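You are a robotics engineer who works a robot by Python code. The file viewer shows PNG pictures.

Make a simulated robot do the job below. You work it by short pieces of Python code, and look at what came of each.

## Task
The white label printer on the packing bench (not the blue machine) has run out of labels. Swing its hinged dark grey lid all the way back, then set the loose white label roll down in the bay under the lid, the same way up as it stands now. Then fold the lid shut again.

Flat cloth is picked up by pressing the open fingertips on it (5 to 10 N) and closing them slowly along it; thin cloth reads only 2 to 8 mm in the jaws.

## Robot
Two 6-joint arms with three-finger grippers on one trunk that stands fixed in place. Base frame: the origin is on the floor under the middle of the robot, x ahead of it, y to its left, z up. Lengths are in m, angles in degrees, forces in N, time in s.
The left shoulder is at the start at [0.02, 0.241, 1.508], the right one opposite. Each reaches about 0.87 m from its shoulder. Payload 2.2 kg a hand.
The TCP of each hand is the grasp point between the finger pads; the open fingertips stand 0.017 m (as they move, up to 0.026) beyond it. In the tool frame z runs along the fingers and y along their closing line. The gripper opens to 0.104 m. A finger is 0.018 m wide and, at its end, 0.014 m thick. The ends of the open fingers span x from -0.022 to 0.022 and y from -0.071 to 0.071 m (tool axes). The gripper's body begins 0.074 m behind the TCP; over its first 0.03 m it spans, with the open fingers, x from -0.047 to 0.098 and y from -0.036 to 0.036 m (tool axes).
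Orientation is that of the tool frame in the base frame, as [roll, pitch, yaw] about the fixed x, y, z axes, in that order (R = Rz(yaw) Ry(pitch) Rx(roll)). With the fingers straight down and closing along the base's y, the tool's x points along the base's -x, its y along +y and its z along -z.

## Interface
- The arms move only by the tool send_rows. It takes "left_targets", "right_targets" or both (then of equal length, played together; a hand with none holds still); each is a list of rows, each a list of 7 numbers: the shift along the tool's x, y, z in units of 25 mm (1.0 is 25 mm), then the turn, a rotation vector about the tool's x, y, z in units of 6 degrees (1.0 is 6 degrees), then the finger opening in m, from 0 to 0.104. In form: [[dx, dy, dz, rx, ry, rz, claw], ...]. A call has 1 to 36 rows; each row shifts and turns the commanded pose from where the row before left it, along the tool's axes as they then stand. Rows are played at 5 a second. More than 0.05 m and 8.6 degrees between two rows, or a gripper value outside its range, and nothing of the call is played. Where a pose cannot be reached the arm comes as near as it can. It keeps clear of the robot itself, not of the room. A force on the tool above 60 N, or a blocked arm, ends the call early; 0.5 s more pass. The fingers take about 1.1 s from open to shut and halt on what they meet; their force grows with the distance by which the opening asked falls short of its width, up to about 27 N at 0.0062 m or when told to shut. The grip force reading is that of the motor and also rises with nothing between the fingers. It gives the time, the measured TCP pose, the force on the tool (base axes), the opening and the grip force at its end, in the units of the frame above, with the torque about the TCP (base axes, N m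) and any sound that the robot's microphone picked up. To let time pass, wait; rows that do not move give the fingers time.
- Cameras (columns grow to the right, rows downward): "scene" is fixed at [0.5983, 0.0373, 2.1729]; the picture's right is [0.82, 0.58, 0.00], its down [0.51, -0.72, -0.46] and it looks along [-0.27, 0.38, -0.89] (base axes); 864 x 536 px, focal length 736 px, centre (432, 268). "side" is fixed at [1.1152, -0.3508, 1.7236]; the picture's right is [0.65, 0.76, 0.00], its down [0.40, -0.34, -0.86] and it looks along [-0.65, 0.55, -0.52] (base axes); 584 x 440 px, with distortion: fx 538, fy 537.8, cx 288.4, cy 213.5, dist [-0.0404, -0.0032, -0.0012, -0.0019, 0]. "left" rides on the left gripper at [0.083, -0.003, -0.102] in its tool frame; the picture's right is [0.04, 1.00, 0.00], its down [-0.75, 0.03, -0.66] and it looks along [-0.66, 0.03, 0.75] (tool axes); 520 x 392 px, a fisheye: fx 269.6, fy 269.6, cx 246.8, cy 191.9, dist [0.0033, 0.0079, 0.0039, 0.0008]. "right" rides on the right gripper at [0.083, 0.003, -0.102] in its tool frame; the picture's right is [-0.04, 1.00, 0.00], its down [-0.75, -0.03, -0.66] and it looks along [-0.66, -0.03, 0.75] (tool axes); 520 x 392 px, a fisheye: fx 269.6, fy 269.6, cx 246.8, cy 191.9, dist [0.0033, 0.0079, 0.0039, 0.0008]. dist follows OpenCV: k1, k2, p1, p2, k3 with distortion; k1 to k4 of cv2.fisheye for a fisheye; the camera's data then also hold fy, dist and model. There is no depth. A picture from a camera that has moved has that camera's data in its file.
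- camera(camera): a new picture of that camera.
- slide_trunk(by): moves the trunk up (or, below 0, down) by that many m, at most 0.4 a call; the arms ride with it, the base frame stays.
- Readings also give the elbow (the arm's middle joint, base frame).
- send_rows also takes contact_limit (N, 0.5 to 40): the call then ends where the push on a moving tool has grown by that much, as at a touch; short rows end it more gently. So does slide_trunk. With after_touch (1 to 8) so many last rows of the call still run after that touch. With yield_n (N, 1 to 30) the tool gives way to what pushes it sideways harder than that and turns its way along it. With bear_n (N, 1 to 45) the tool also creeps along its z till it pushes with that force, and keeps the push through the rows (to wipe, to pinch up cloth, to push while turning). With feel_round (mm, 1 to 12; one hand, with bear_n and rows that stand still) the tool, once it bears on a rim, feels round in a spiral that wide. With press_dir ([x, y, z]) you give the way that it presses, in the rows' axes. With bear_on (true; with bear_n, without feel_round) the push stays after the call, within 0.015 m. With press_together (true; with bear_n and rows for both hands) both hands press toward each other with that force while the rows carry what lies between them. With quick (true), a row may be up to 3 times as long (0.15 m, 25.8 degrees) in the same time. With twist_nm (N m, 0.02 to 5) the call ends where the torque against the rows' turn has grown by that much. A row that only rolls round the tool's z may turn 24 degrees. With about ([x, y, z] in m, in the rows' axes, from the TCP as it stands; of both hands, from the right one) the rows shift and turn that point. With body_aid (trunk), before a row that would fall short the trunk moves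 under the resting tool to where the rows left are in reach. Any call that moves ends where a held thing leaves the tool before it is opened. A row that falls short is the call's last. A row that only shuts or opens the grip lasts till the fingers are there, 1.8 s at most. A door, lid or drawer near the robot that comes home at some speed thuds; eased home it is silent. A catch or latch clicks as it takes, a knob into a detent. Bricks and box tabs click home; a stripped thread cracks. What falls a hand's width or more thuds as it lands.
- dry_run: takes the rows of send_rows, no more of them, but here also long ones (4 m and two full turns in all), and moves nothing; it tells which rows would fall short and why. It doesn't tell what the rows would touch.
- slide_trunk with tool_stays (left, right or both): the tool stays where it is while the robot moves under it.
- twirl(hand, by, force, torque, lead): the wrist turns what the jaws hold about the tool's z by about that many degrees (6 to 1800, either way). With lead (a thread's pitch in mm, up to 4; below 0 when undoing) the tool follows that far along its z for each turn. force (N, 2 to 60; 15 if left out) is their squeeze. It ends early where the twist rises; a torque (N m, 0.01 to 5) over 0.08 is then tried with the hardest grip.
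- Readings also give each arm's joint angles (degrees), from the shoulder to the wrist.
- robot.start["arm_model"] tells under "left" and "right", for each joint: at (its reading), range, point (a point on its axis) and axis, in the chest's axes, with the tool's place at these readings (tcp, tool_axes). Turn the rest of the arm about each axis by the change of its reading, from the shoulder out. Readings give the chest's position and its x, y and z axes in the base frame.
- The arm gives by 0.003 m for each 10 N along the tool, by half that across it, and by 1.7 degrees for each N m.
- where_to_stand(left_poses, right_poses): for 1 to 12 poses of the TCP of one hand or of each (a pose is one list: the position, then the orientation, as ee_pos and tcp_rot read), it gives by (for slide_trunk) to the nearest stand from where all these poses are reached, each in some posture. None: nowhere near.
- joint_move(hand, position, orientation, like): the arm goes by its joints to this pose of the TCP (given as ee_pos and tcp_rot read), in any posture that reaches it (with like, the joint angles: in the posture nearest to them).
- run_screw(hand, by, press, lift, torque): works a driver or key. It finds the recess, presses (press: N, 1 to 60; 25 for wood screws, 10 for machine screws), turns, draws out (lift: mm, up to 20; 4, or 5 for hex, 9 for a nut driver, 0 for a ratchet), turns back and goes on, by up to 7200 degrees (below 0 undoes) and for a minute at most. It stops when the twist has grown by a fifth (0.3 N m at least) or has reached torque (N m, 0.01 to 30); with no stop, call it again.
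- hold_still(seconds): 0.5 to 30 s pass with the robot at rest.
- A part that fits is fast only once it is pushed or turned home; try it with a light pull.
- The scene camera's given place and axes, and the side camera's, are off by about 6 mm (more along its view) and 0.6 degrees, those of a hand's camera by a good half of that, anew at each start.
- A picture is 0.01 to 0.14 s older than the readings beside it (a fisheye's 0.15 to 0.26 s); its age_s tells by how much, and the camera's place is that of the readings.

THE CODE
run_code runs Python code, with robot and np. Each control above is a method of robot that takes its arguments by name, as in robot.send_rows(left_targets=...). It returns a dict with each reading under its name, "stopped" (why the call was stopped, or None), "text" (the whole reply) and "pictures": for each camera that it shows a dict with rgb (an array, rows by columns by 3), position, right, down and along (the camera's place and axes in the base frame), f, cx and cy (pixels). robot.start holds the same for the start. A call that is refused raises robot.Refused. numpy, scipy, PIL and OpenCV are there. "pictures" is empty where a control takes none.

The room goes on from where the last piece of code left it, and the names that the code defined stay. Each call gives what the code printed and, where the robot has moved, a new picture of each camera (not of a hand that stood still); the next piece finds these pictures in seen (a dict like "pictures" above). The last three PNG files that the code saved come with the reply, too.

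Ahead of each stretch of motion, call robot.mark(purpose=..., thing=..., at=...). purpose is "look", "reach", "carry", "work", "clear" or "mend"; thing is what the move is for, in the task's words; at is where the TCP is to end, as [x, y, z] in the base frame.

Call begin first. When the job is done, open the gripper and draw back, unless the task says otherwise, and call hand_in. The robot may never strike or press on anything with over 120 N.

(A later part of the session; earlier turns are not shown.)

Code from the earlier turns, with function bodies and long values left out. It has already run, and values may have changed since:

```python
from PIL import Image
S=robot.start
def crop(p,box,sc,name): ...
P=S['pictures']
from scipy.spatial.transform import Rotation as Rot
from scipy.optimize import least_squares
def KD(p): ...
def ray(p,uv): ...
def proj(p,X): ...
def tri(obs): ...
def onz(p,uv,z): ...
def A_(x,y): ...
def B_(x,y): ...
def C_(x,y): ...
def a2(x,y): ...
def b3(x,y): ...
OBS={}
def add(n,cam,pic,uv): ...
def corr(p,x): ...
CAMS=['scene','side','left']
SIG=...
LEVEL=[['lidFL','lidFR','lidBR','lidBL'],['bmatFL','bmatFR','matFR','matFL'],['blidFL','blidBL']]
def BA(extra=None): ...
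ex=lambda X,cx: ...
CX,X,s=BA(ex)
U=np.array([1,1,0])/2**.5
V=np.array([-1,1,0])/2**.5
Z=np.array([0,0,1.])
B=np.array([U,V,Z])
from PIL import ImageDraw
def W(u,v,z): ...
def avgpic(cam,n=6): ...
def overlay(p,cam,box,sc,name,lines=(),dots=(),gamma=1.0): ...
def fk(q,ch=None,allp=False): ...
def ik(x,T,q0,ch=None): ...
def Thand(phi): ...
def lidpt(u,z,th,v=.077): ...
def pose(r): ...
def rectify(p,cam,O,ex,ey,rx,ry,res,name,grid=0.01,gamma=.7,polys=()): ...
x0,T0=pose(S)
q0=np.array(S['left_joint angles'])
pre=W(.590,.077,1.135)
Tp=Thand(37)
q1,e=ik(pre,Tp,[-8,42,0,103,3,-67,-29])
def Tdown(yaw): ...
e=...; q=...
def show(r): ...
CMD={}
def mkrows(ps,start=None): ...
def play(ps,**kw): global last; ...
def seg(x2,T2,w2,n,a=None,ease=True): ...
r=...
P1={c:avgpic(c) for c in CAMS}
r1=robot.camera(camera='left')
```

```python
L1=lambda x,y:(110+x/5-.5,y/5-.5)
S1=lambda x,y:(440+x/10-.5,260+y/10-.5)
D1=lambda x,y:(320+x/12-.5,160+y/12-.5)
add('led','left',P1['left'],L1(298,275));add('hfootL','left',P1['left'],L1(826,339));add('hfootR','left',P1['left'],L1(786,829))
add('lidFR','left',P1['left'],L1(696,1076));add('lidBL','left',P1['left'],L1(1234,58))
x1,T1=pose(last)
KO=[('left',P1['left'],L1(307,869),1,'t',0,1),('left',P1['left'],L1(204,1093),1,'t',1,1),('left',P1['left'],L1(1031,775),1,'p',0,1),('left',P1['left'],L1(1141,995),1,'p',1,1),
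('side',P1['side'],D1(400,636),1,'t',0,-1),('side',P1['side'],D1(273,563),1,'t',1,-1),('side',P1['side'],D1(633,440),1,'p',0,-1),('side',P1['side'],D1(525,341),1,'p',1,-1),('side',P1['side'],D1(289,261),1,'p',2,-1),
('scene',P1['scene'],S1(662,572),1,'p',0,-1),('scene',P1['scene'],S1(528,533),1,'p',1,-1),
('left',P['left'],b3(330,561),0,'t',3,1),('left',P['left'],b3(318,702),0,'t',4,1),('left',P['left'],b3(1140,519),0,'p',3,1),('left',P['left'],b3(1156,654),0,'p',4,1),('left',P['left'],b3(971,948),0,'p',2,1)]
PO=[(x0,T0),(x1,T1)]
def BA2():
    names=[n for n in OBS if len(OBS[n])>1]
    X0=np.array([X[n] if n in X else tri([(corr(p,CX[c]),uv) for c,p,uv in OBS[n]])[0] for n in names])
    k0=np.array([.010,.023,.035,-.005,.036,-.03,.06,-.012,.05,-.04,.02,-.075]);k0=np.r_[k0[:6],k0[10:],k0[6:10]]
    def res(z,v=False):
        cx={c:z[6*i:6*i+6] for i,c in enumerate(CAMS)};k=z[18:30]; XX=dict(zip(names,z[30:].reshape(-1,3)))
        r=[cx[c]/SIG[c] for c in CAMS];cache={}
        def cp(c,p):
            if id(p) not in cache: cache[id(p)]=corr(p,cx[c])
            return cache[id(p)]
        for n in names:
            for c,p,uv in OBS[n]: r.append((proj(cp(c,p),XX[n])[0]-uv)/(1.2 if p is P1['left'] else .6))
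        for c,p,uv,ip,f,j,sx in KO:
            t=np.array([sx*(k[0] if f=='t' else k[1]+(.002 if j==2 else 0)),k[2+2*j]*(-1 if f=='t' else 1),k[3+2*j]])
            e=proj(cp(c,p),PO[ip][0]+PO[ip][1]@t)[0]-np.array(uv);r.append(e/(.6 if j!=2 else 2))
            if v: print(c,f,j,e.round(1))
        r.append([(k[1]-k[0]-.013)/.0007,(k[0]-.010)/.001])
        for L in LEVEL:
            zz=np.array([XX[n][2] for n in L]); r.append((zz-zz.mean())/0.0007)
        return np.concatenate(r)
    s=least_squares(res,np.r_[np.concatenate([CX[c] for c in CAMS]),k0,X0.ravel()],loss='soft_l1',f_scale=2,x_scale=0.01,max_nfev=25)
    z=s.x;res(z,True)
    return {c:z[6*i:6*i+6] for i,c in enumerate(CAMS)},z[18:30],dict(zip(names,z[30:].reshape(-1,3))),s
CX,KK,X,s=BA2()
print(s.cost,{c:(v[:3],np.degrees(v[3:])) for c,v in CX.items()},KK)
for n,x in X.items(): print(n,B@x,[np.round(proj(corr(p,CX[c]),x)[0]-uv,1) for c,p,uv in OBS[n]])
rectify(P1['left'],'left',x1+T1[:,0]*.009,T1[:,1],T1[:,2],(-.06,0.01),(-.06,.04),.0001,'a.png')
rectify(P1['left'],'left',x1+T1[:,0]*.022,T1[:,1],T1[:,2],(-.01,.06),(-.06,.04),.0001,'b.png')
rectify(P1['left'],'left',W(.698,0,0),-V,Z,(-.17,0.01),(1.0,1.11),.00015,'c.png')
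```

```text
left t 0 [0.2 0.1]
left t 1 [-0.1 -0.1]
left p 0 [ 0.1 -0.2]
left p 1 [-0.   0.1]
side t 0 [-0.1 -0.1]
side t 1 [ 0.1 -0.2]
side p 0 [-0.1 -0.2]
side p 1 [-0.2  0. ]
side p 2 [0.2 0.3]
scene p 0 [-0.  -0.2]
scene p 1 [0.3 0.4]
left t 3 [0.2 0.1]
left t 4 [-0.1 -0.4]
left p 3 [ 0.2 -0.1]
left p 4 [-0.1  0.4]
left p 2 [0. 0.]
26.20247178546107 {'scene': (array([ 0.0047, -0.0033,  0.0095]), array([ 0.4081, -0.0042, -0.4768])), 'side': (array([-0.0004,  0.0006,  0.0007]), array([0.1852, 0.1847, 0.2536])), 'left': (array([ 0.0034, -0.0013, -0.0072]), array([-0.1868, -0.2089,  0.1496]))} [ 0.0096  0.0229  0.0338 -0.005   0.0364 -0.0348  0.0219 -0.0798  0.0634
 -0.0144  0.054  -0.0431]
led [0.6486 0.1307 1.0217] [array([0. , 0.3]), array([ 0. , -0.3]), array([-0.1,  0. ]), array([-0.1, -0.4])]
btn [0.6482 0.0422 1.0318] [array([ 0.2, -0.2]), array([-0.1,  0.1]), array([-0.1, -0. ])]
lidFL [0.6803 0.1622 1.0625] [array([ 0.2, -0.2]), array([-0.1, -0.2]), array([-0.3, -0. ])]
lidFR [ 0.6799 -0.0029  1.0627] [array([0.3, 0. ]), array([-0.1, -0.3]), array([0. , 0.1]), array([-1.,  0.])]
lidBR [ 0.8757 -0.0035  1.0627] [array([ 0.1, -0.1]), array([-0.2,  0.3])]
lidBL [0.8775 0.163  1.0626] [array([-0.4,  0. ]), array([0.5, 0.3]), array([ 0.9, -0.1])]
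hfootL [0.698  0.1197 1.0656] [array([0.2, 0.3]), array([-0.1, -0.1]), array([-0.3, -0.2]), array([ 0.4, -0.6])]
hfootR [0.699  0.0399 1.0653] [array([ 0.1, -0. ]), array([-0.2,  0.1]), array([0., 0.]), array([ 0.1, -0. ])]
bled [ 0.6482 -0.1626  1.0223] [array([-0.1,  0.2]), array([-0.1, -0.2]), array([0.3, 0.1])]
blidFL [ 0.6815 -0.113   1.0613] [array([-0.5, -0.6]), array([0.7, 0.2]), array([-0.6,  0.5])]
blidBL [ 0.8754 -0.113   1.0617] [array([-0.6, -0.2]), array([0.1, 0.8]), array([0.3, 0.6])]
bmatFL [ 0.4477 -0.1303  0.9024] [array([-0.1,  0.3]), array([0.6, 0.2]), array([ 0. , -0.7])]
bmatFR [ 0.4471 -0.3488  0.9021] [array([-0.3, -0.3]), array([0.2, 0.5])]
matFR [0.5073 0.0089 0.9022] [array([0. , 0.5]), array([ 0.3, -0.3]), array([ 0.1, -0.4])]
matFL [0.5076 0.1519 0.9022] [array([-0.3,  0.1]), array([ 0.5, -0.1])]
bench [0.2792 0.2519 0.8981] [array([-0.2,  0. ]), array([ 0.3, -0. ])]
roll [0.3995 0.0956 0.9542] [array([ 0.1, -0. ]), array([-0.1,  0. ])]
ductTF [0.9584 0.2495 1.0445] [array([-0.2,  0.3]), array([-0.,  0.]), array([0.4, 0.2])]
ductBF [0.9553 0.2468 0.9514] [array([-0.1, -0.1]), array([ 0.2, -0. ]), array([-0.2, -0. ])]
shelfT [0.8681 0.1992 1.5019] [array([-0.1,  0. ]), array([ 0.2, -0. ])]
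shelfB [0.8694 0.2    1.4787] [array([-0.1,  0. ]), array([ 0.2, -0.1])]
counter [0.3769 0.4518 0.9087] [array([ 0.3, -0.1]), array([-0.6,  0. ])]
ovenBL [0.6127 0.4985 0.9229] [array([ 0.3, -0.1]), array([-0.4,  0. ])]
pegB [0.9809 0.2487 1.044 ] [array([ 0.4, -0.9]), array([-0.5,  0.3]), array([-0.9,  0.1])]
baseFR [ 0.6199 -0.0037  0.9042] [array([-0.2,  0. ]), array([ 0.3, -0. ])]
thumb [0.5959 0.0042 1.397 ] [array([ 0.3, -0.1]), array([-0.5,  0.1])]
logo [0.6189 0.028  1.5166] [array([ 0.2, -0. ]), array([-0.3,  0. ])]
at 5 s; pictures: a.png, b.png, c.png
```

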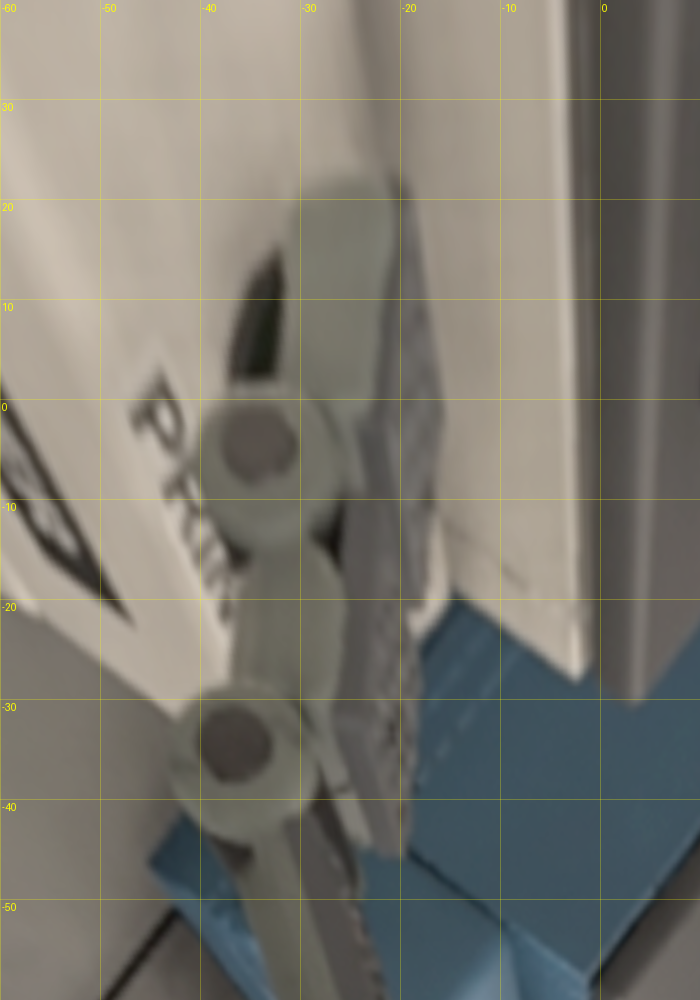

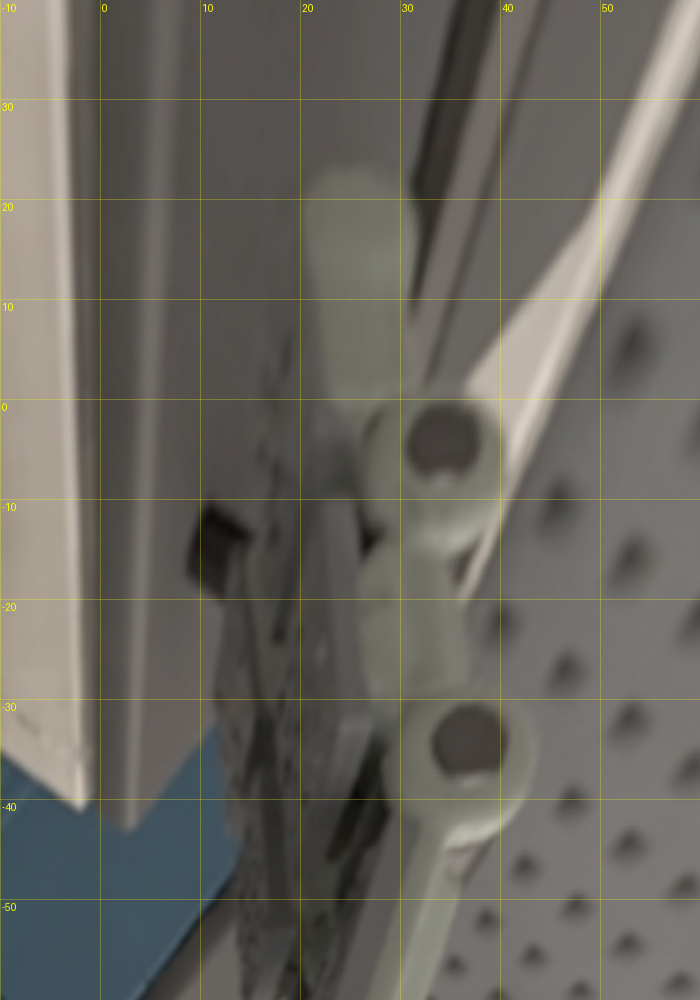

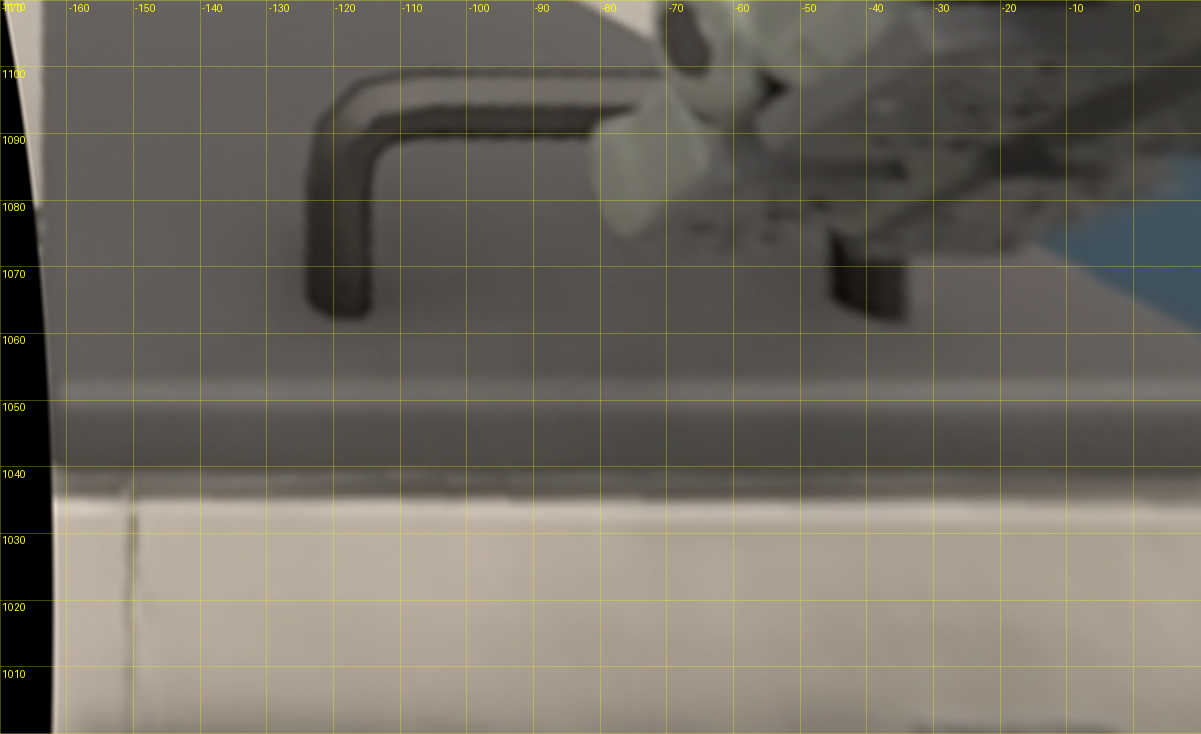

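```python
VC=.0797
FB=np.array([.025,-.0805])
def arc(c,r,a0,a1,n=8): return [(c[0]+r*np.cos(a),c[1]+r*np.sin(a)) for a in np.radians(np.linspace(a0,a1,n))]
FP=np.array([(.017,-.076),(.027,-.042),(.0235,-.033),(.021,-.002),(.019,.0235)]+arc((.028,.020),.004,90,0,4)+[(.032,.002)]+arc((.0338,-.005),.0068,90,-60,6)+[(.037,-.027)]+arc((.0364,-.035),.0072,80,-70,6)+[(.028,-.078),(.017,-.076)])
FP=np.concatenate([np.linspace(FP[i],FP[i+1],max(2,int(np.linalg.norm(FP[i+1]-FP[i])/.0008)),endpoint=False) for i in range(len(FP)-1)])
def finger(w):
    t=np.array([.019,.0235])-FB;L=np.linalg.norm(t);a=np.arcsin((w/2-FB[0])/L)-np.arcsin(t[0]/L)
    c,s=np.cos(a),np.sin(a);d=FP-FB
    return FB+np.c_[c*d[:,0]+s*d[:,1],-s*d[:,0]+c*d[:,1]]
def hand2(tcp,ph,w):
    c,s=np.cos(np.radians(ph)),np.sin(np.radians(ph));M=np.array([[s,c],[c,-s]]);f=finger(w)
    return tcp+f@M,tcp+(f*[-1,1])@M
H=np.array([.877,1.056])
def R2(th): c,s=np.cos(np.radians(th)),np.sin(np.radians(th));return np.array([[c,s],[-s,c]])
def lid2(p,th): return H+(np.array(p)-H)@R2(th).T
def sbox(p,lo,hi,r=0):
    c=(np.array(lo)+hi)/2;h=(np.array(hi)-lo)/2-r;q=np.abs(p-c)-h
    return np.linalg.norm(np.maximum(q,0),axis=1)+np.minimum(q.max(1),0)-r
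def dists(tcp,ph,w,th):
    up,lo=hand2(np.array(tcp),ph,w);a,b=lid2(up,-th),lid2(lo,-th)
    return np.array([np.linalg.norm(a-[.698,1.094],axis=1).min()-.0045,sbox(a,(.679,1.052),(.877,1.064),.002).min(),sbox(b,(.679,1.052),(.877,1.064),.002).min(),
       min(sbox(lo,(.678,.9),(.877,1.050)).min(),sbox(lo,(.618,.9),(.68,1.021)).min()),.98-up[:,0].max()])
def draw2(states,name,cols=4):
    n=len(states);S_=400;im=Image.new('RGB',(S_*cols,S_*((n+cols-1)//cols)),'white')
    for i,(tcp,ph,w,th) in enumerate(states):
        t=Image.new('RGB',(S_,S_),'white');d=ImageDraw.Draw(t);tcp=np.array(tcp)
        f=lambda L:[((p[0]-tcp[0])*2600+S_*.42,S_/2-(p[1]-tcp[1])*2600) for p in L]
        d.polygon(f([(.618,.9),(.618,1.021),(.678,1.021),(.678,1.05),(.877,1.05),(.877,.9)]),fill=(220,220,200))
        d.polygon(f(lid2([(.679,1.052),(.679,1.064),(.877,1.064),(.877,1.052)],th)),fill=(90,90,90))
        d.polygon(f(lid2(arc((.698,1.094),.0045,0,360,20),th)),fill='black');d.line(f(lid2([(.698,1.064),(.698,1.094)],th)),fill='grey')
        d.line(f([(.98,1),(.98,1.5)]),fill='blue')
        for L in hand2(tcp,ph,w): d.line(f(L),fill='red')
        d.text((5,5),'th %.0f ph %.0f w %.0f %s'%(th,ph,w*1000,(dists(tcp,ph,w,th)*1000).round(1)),fill='black');d.rectangle([0,0,S_-1,S_-1],outline='black')
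        im.paste(t,(S_*(i%cols),S_*(i//cols)))
    im.save(name)
from scipy.optimize import brentq
def place(th,ph,w,dep):
    # dep: depth of upper fingertip centre past the lid's front edge (lid frame); slide along lid normal to support contact
    c,s=np.cos(np.radians(ph)),np.sin(np.radians(ph));off=np.array([w/2+.0065,.024])@np.array([[s,c],[c,-s]])
    g=lambda n:lid2([.679+dep,1.064+n],th)-off
    prev=None
    for n in np.arange(.004,.06,.0005):
        d=dists(g(n),ph,w,th)
        if min(d[0],d[2])<=0: return g(n-.00025)
    return g(.06)
KEY=[(0,40,.035,.0235),(10,40,.035,.026),(20,40,.035,.028),(30,40,.035,.030),(40,40,.032,.030),(50,40,.029,.028),(60,41,.029,.020),(70,43,.034,.015),(80,46,.040,.012),(90,49,.046,.010),(100,52,.052,.008),(110,55,.056,.006)]
st=[(place(*k),k[1],k[2],k[0]) for k in KEY]
for a in st: print(a[3],a[0],(dists(*a)*1000).round(1))
draw2(st,'a.png')
```

```text
0 [0.6687 1.0728] [ -0.1   7.2   9.1   2.6 275. ]
10 [0.6775 1.1038] [ -0.2   7.9   8.1  16.9 266.2]
20 [0.6912 1.1326] [  0.1   8.8   8.7  45.4 252.4]
30 [0.7101 1.1585] [ -0.   10.5  10.3  71.3 233.6]
40 [0.7327 1.1827] [ -0.1  12.2   7.7  96.6 211.9]
50 [0.7575 1.2037] [ -0.1  12.3   2.9 118.8 188.1]
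60 [0.7814 1.2247] [  0.   10.4   0.6 139.7 164. ]
70 [0.8111 1.2382] [  1.7  11.2   0.1 151.5 132.6]
80 [0.8432 1.2441] [  3.3  11.4   0.1 155.7  98.2]
90 [0.8747 1.2428] [  4.1   9.7   0.1 153.   64.3]
100 [0.9043 1.2359] [  5.2   6.9   0.1 145.6  32.3]
110 [0.9309 1.2253] [  8.1   3.1  -0.1 138.9   4. ]
at 5 s; pictures: a.png
```

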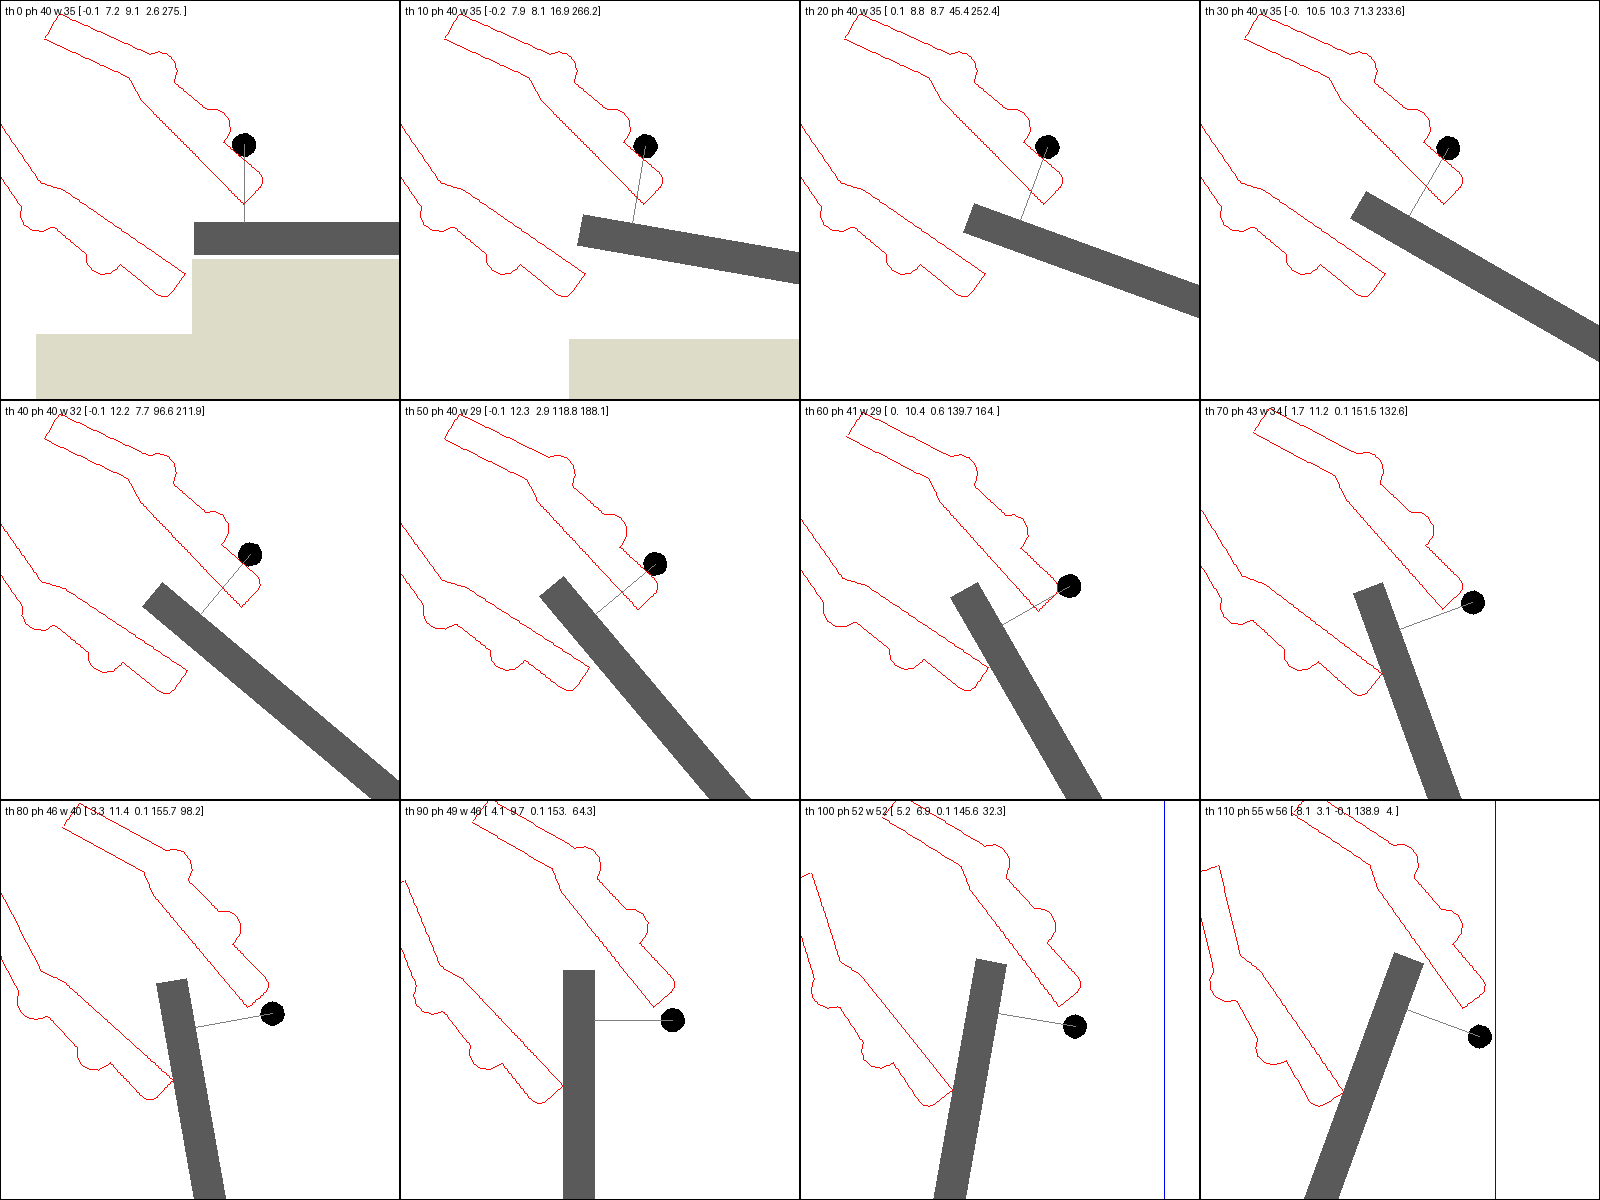

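```python
def P3(t,ph,w,v=None): return (W(t[0],VC if v is None else v,t[1]),Thand(ph),w)
way=[(.637,1.088),(.645,1.082),(.653,1.077),(.660,1.0735),(.665,1.071),(.6675,1.070)]
for t in way: print((dists(t,38,.038,0)*1000).round(1))
if min(dists(t,38,.038,0).min() for t in way)>.001:
    robot.mark(purpose='reach',thing='handle of the white label printer\'s lid',at=W(.6675,VC,1.070).tolist())
    r=play([P3(t,38,.038) for t in way],contact_limit=4)
    x,T=pose(r);b=B@x;print((dists(b[[0,2]],38,.038,0)*1000).round(1))
    crop(robot.camera(camera='left')['pictures']['left'],(130,40,390,280),4,'a.png')
    crop(robot.camera(camera='side')['pictures']['side'],(330,165,430,255),10,'b.png')
```

```text
[ 19.8  27.9  35.2  28.7 306. ]
[ 11.8  19.3  27.2  22.7 298. ]
[  5.6  13.5  20.1  17.7 290. ]
[  3.1  10.   15.3  11.2 283. ]
[  1.9   7.5  13.5   6.2 278. ]
[  1.2   6.5  12.9   3.7 275.5]
stop stopped in row 6 (left hand): the force on the tool changed by as much as was asked; the commanded pose now lies on the row's line, as far along as the tool got t 8.1 uvz [0.666  0.0794 1.0698] dip 37.9 F [-2.19 -0.07 -0.1 ] open 0.0379 grip 0.1 q [-14.2, 36.1, 0.0, 106.0, -11.8, -61.8, -22.7]
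[  2.3   6.3  13.9   5.2 277. ]
at 8 s; pictures: scene, left, side, a.png, b.png
```

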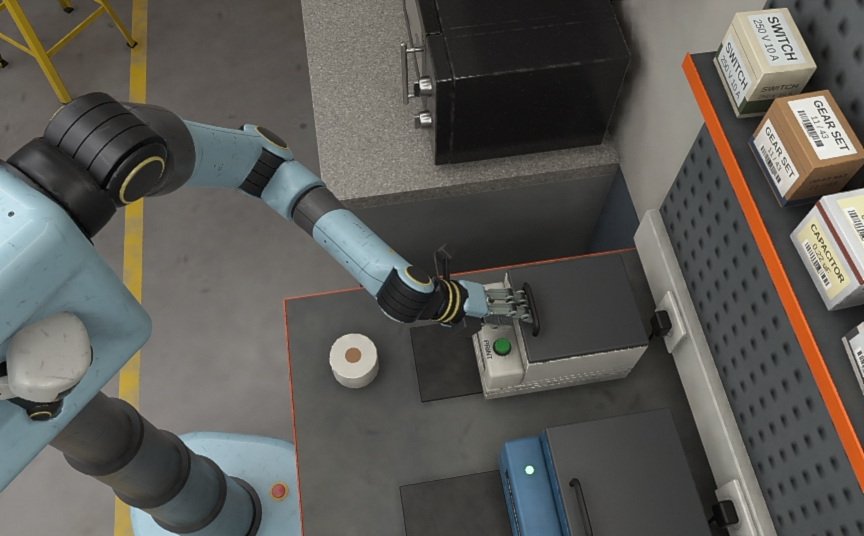

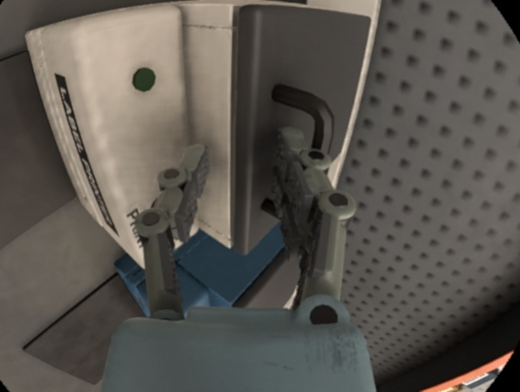

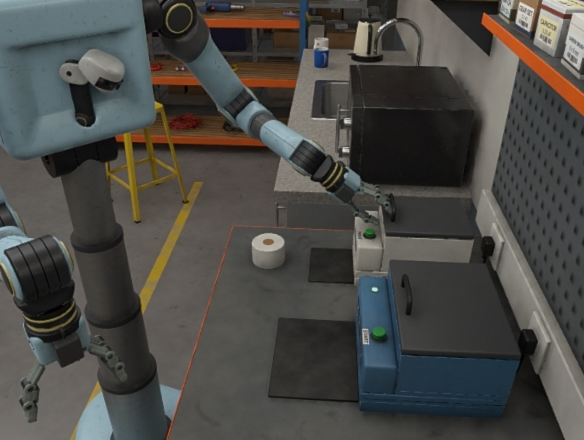

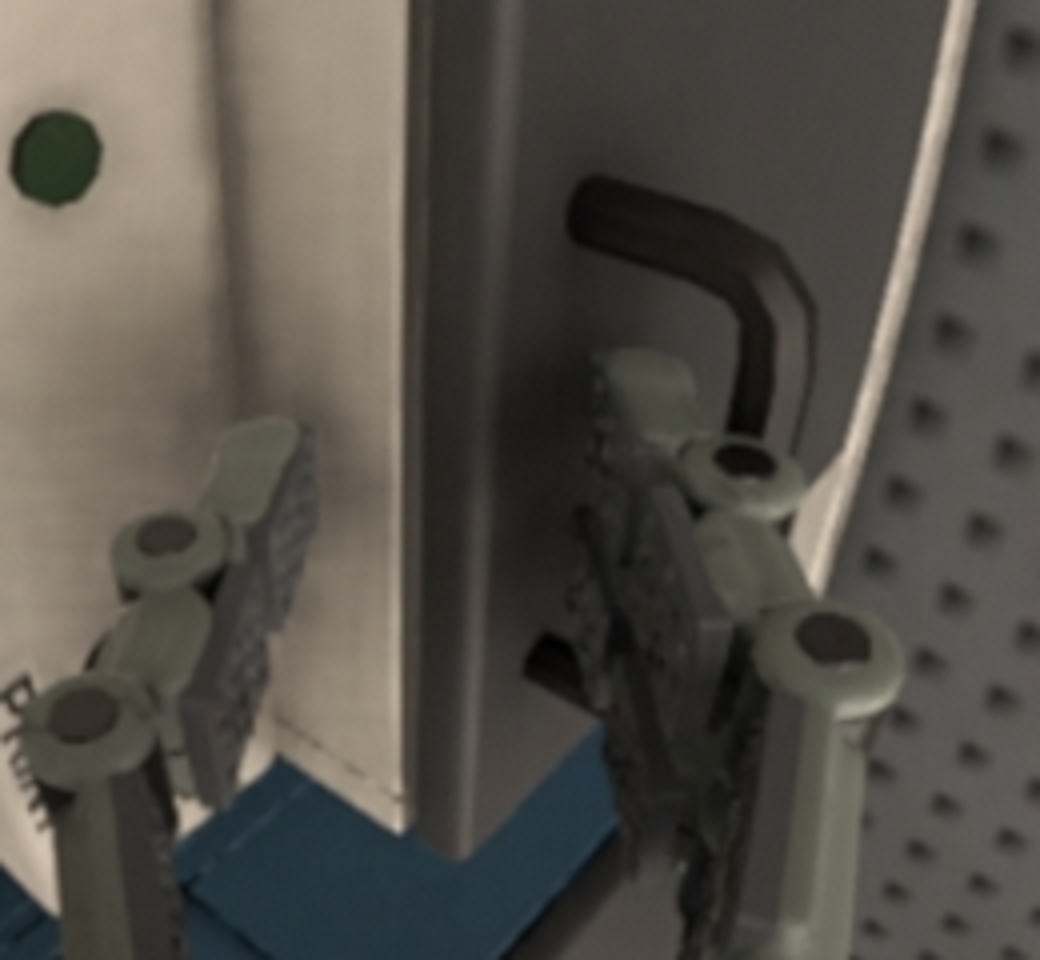

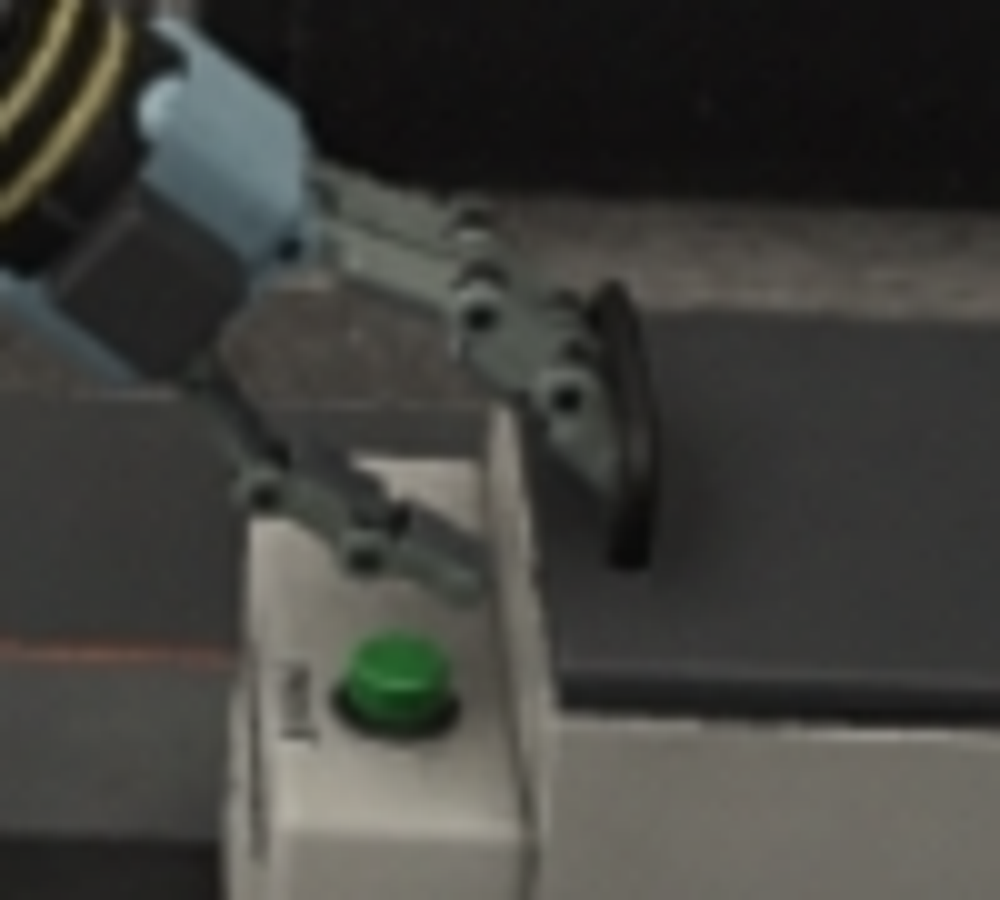

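```python
BAR=np.array([.698,1.094])
offs={0:(.0328,.0225),1.5:(.0332,.022),3:(.0334,.022),5:(.0332,.022),7.5:(.033,.022),10:(.033,.022),12.5:(.033,.022),15:(.033,.022)}
way=[(lid2(BAR,th)-o,th) for th,o in offs.items()]
for t,th in way: print(t,(dists(t,38,.038,th)*1000).round(1))
robot.mark(purpose='work',thing='hinged dark grey lid',at=W(.915,VC,1.232).tolist())
r=play([P3(t,38,.038) for t,th in way],contact_limit=12);print(r['text'])
P2={c:avgpic(c,3) for c in CAMS}
def lidlines(th):
    f=lambda u,z,v:W(lid2([u,z],th)[0],v,lid2([u,z],th)[1])
    return [[f(.679,1.064,-.003),f(.679,1.064,.1625),f(.877,1.064,.1625),f(.877,1.064,-.003),f(.679,1.064,-.003),f(.679,1.052,-.003),f(.877,1.052,-.003)],[f(.679,1.052,-.003),f(.679,1.052,.1625),f(.877,1.052,.1625)],[f(.698,1.064,.0397),f(.698,1.094,.0397),f(.698,1.094,.1197),f(.698,1.064,.1197)]]
overlay(P2['left'],'left',(110,0,410,280),3.5,'a.png',lidlines(15),gamma=.7)
overlay(P2['side'],'side',(330,140,500,260),7,'b.png',lidlines(15),gamma=.7)
```

```text
[0.6652 1.0715] [  1.4   8.   12.9   6.  277.8]
[0.6659 1.0767] [  1.3   8.4  12.5   5.3 277.2]
[0.6668 1.0813] [  1.4   8.4  12.5   4.7 276.2]
[0.6688 1.0875] [  1.3   8.3  12.2   6.5 274.2]
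[0.6715 1.095 ] [  1.2   8.3  11.9   9.5 271.5]
[0.6743 1.1025] [  1.2   8.3  11.9  14.9 268.7]
[0.6775 1.1098] [  1.2   8.4  11.9  21.7 265.6]
[0.6809 1.117 ] [  1.2   8.5  12.   28.7 262.1]
stop None t 10.7 uvz [0.6806 0.0801 1.1165] dip 37.9 F [-2.12  0.   -0.9 ] open 0.0376 grip 0.0 q [-13.1, 43.5, 0.0, 110.7, -4.9, -67.5, -21.9]
t: 10.7
left_ee_pos: [0.4246, 0.5379, 1.1165]
left_tcp_rot: [127.9, 0.1, 135.0]
left_force: [-1.5, -1.5, -0.9]
left_ft_torque: [0.02, -0.03, 0.01]
left_opening: 0.0376
left_finger_force: 0.0
left_joint angles: [-13.1, 43.5, 0.0, 110.7, -4.9, -67.5, -21.9]
left_elbow: [-0.0066, 0.4793, 1.2607]
right_ee_pos: [0.5145, -0.2412, 1.1171]
right_tcp_rot: [180.0, -0.1, -180.0]
right_force: [-0.8, 0.7, -0.1]
right_ft_torque: [0.02, -0.02, 0.01]
right_opening: 0.1039
right_finger_force: 0.1
right_joint angles: [29.4, 0.0, 0.0, 85.6, 0.0, -114.9, 0.0]
right_elbow: [0.2135, -0.2403, 1.2261]
left joints allow a turn about the tool's z of: [150.0, -190.0]
trunk travel left (down, up): [-0.7, 0.042]
chest position: [0.0003, -0.0007, 1.5071]
chest axes: [[1.0, 0.0002, -0.0004], [-0.0002, 1.0, 0.0], [0.0004, 0.0, 1.0]]
at 11 s; pictures: scene, left, side, a.png, b.png
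```

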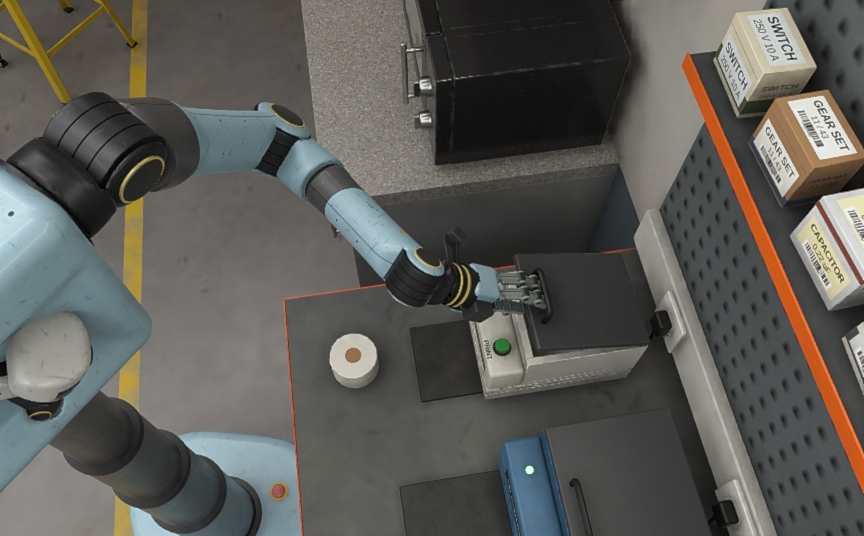

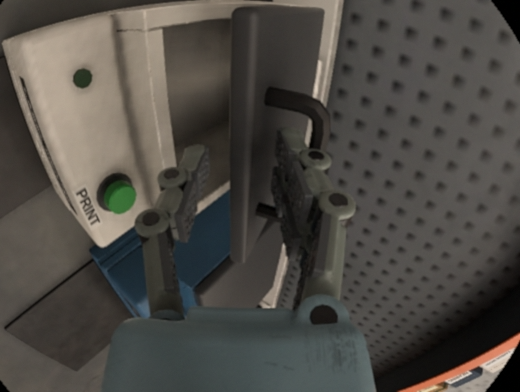

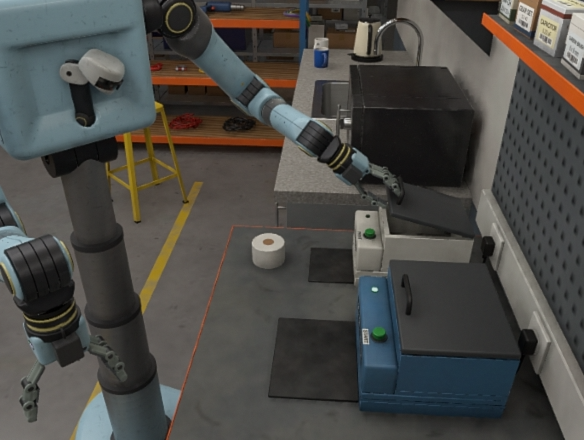

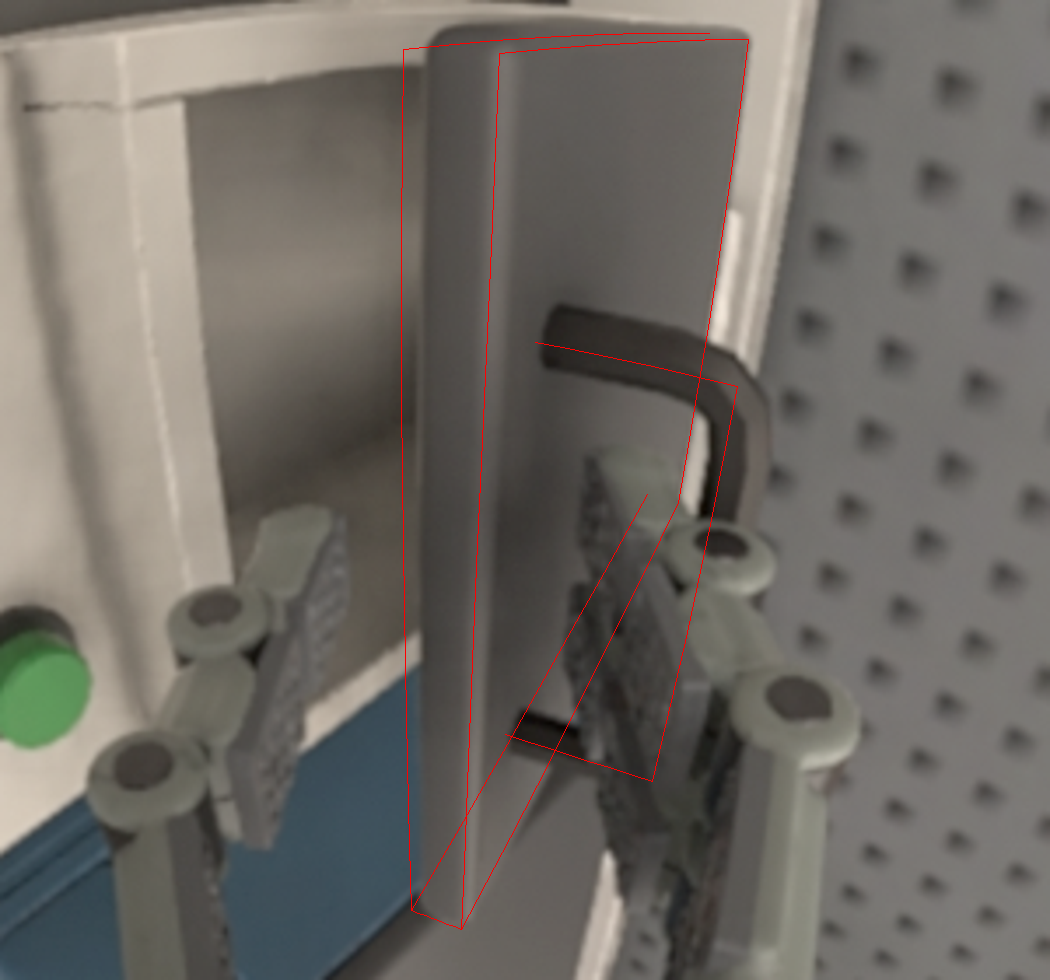

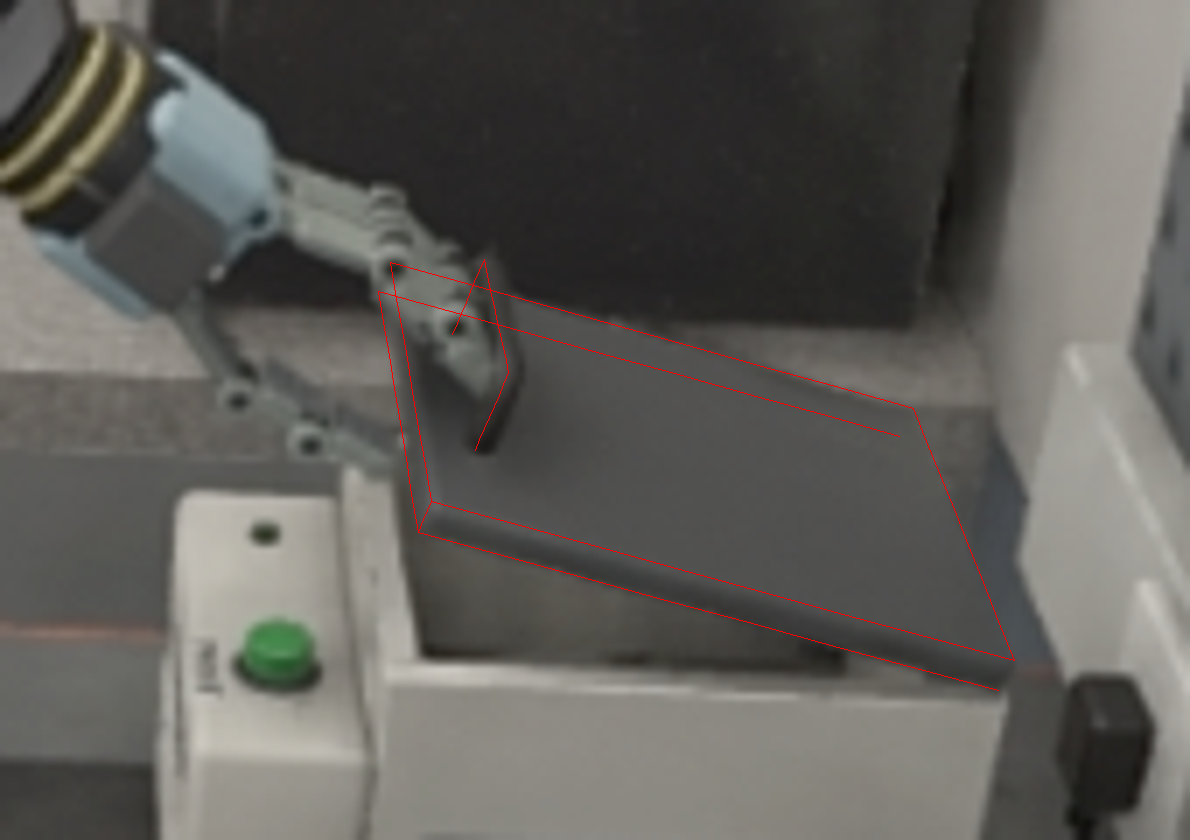

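```python
from scipy.interpolate import PchipInterpolator as PC
H=np.array([.877,1.052])
KEY=[(25,38,.038,.027),(35,38.5,.035,.028),(45,39,.031,.028),(55,40,.028,.024),(65,42,.031,.017)]
K2=np.array([[15,.6809,1.117,38,.038]]+[[k[0],*place(*k),k[1],k[2]] for k in KEY])
f=PC(K2[:,0],K2[:,1:])
ths=[16.5,19,22.5,26,30,34,38,42,46,50,54,57.5,61,63.5,65]
ws=[.038,.038,.038,.038,.038,.035,.035,.0315,.0315,.028,.028,.028,.028,.0315,.0315]
for th,w in zip(ths,ws): a=f(th);print(th,a,(dists(a[:2],a[2],w,th)*1000).round(1))
r=play([P3(f(th)[:2],f(th)[2],w) for th,w in zip(ths,ws)]);print([l for l in r['text'].split('\n') if 'sound' in l or 'heard' in l])
P3_={c:avgpic(c,3) for c in CAMS}
overlay(P3_['left'],'left',(60,0,410,300),3.2,'a.png',lidlines(65),gamma=.7)
overlay(P3_['side'],'side',(350,100,520,260),6,'b.png',lidlines(65),gamma=.7)
overlay(P3_['scene'],'scene',(470,190,700,410),5,'c.png',lidlines(65),gamma=.7)
```

```text
16.5 [ 0.6835  1.1214 38.      0.038 ] [  1.4   8.6  12.4  33.  259.5]
19 [ 0.688   1.1285 38.      0.038 ] [  1.    9.1  12.2  40.2 255. ]
22.5 [ 0.6946  1.1383 38.      0.038 ] [  0.5   9.9  12.1  49.9 248.4]
26 [ 0.7016  1.1477 38.0095  0.0379] [ -0.   10.8  12.2  59.3 241.4]
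30 [ 0.71    1.1581 38.1875  0.0369] [ -0.6  11.9  12.5  69.8 233. ]
34 [ 0.719   1.1681 38.4455  0.0354] [  0.2  11.5  11.4  80.8 224.8]
38 [ 0.7287  1.1774 38.6395  0.0338] [ -0.5  12.8  10.2  90.2 215.1]
42 [ 0.739   1.1863 38.8255  0.0322] [  0.3  12.5   7.  100.4 205.9]
46 [ 0.7493  1.1948 39.07    0.0306] [ -0.5  13.4   5.5 108.9 195.6]
50 [ 0.7593  1.203  39.4167  0.0291] [  0.5  11.4   2.6 118.4 186.6]
54 [ 0.7694  1.2109 39.87    0.0281] [ -0.1  10.7   1.6 126.3 176.4]
57.5 [ 0.7787  1.2174 40.3828  0.0282] [ -0.3  10.2   0.6 132.8 167.1]
61 [ 0.7882  1.2236 41.064   0.0291] [  0.1   9.9  -0.3 139.1 157.6]
63.5 [ 0.7952  1.2279 41.6331  0.0302] [ -0.2  11.1   0.7 142.1 149.4]
65 [ 0.7994  1.2304 42.      0.031 ] [  0.7  11.1   0.3 144.6 145.1]
stop None t 14.1 uvz [0.8014 0.08   1.2316] dip 42.1 F [-0.42 -0.28  0.3 ] open 0.0305 grip 0.1 q [10.0, 53.9, 0.0, 97.0, 18.2, -72.9, -38.2]
[]
at 14 s; pictures: scene, left, side, a.png, b.png, c.png
```

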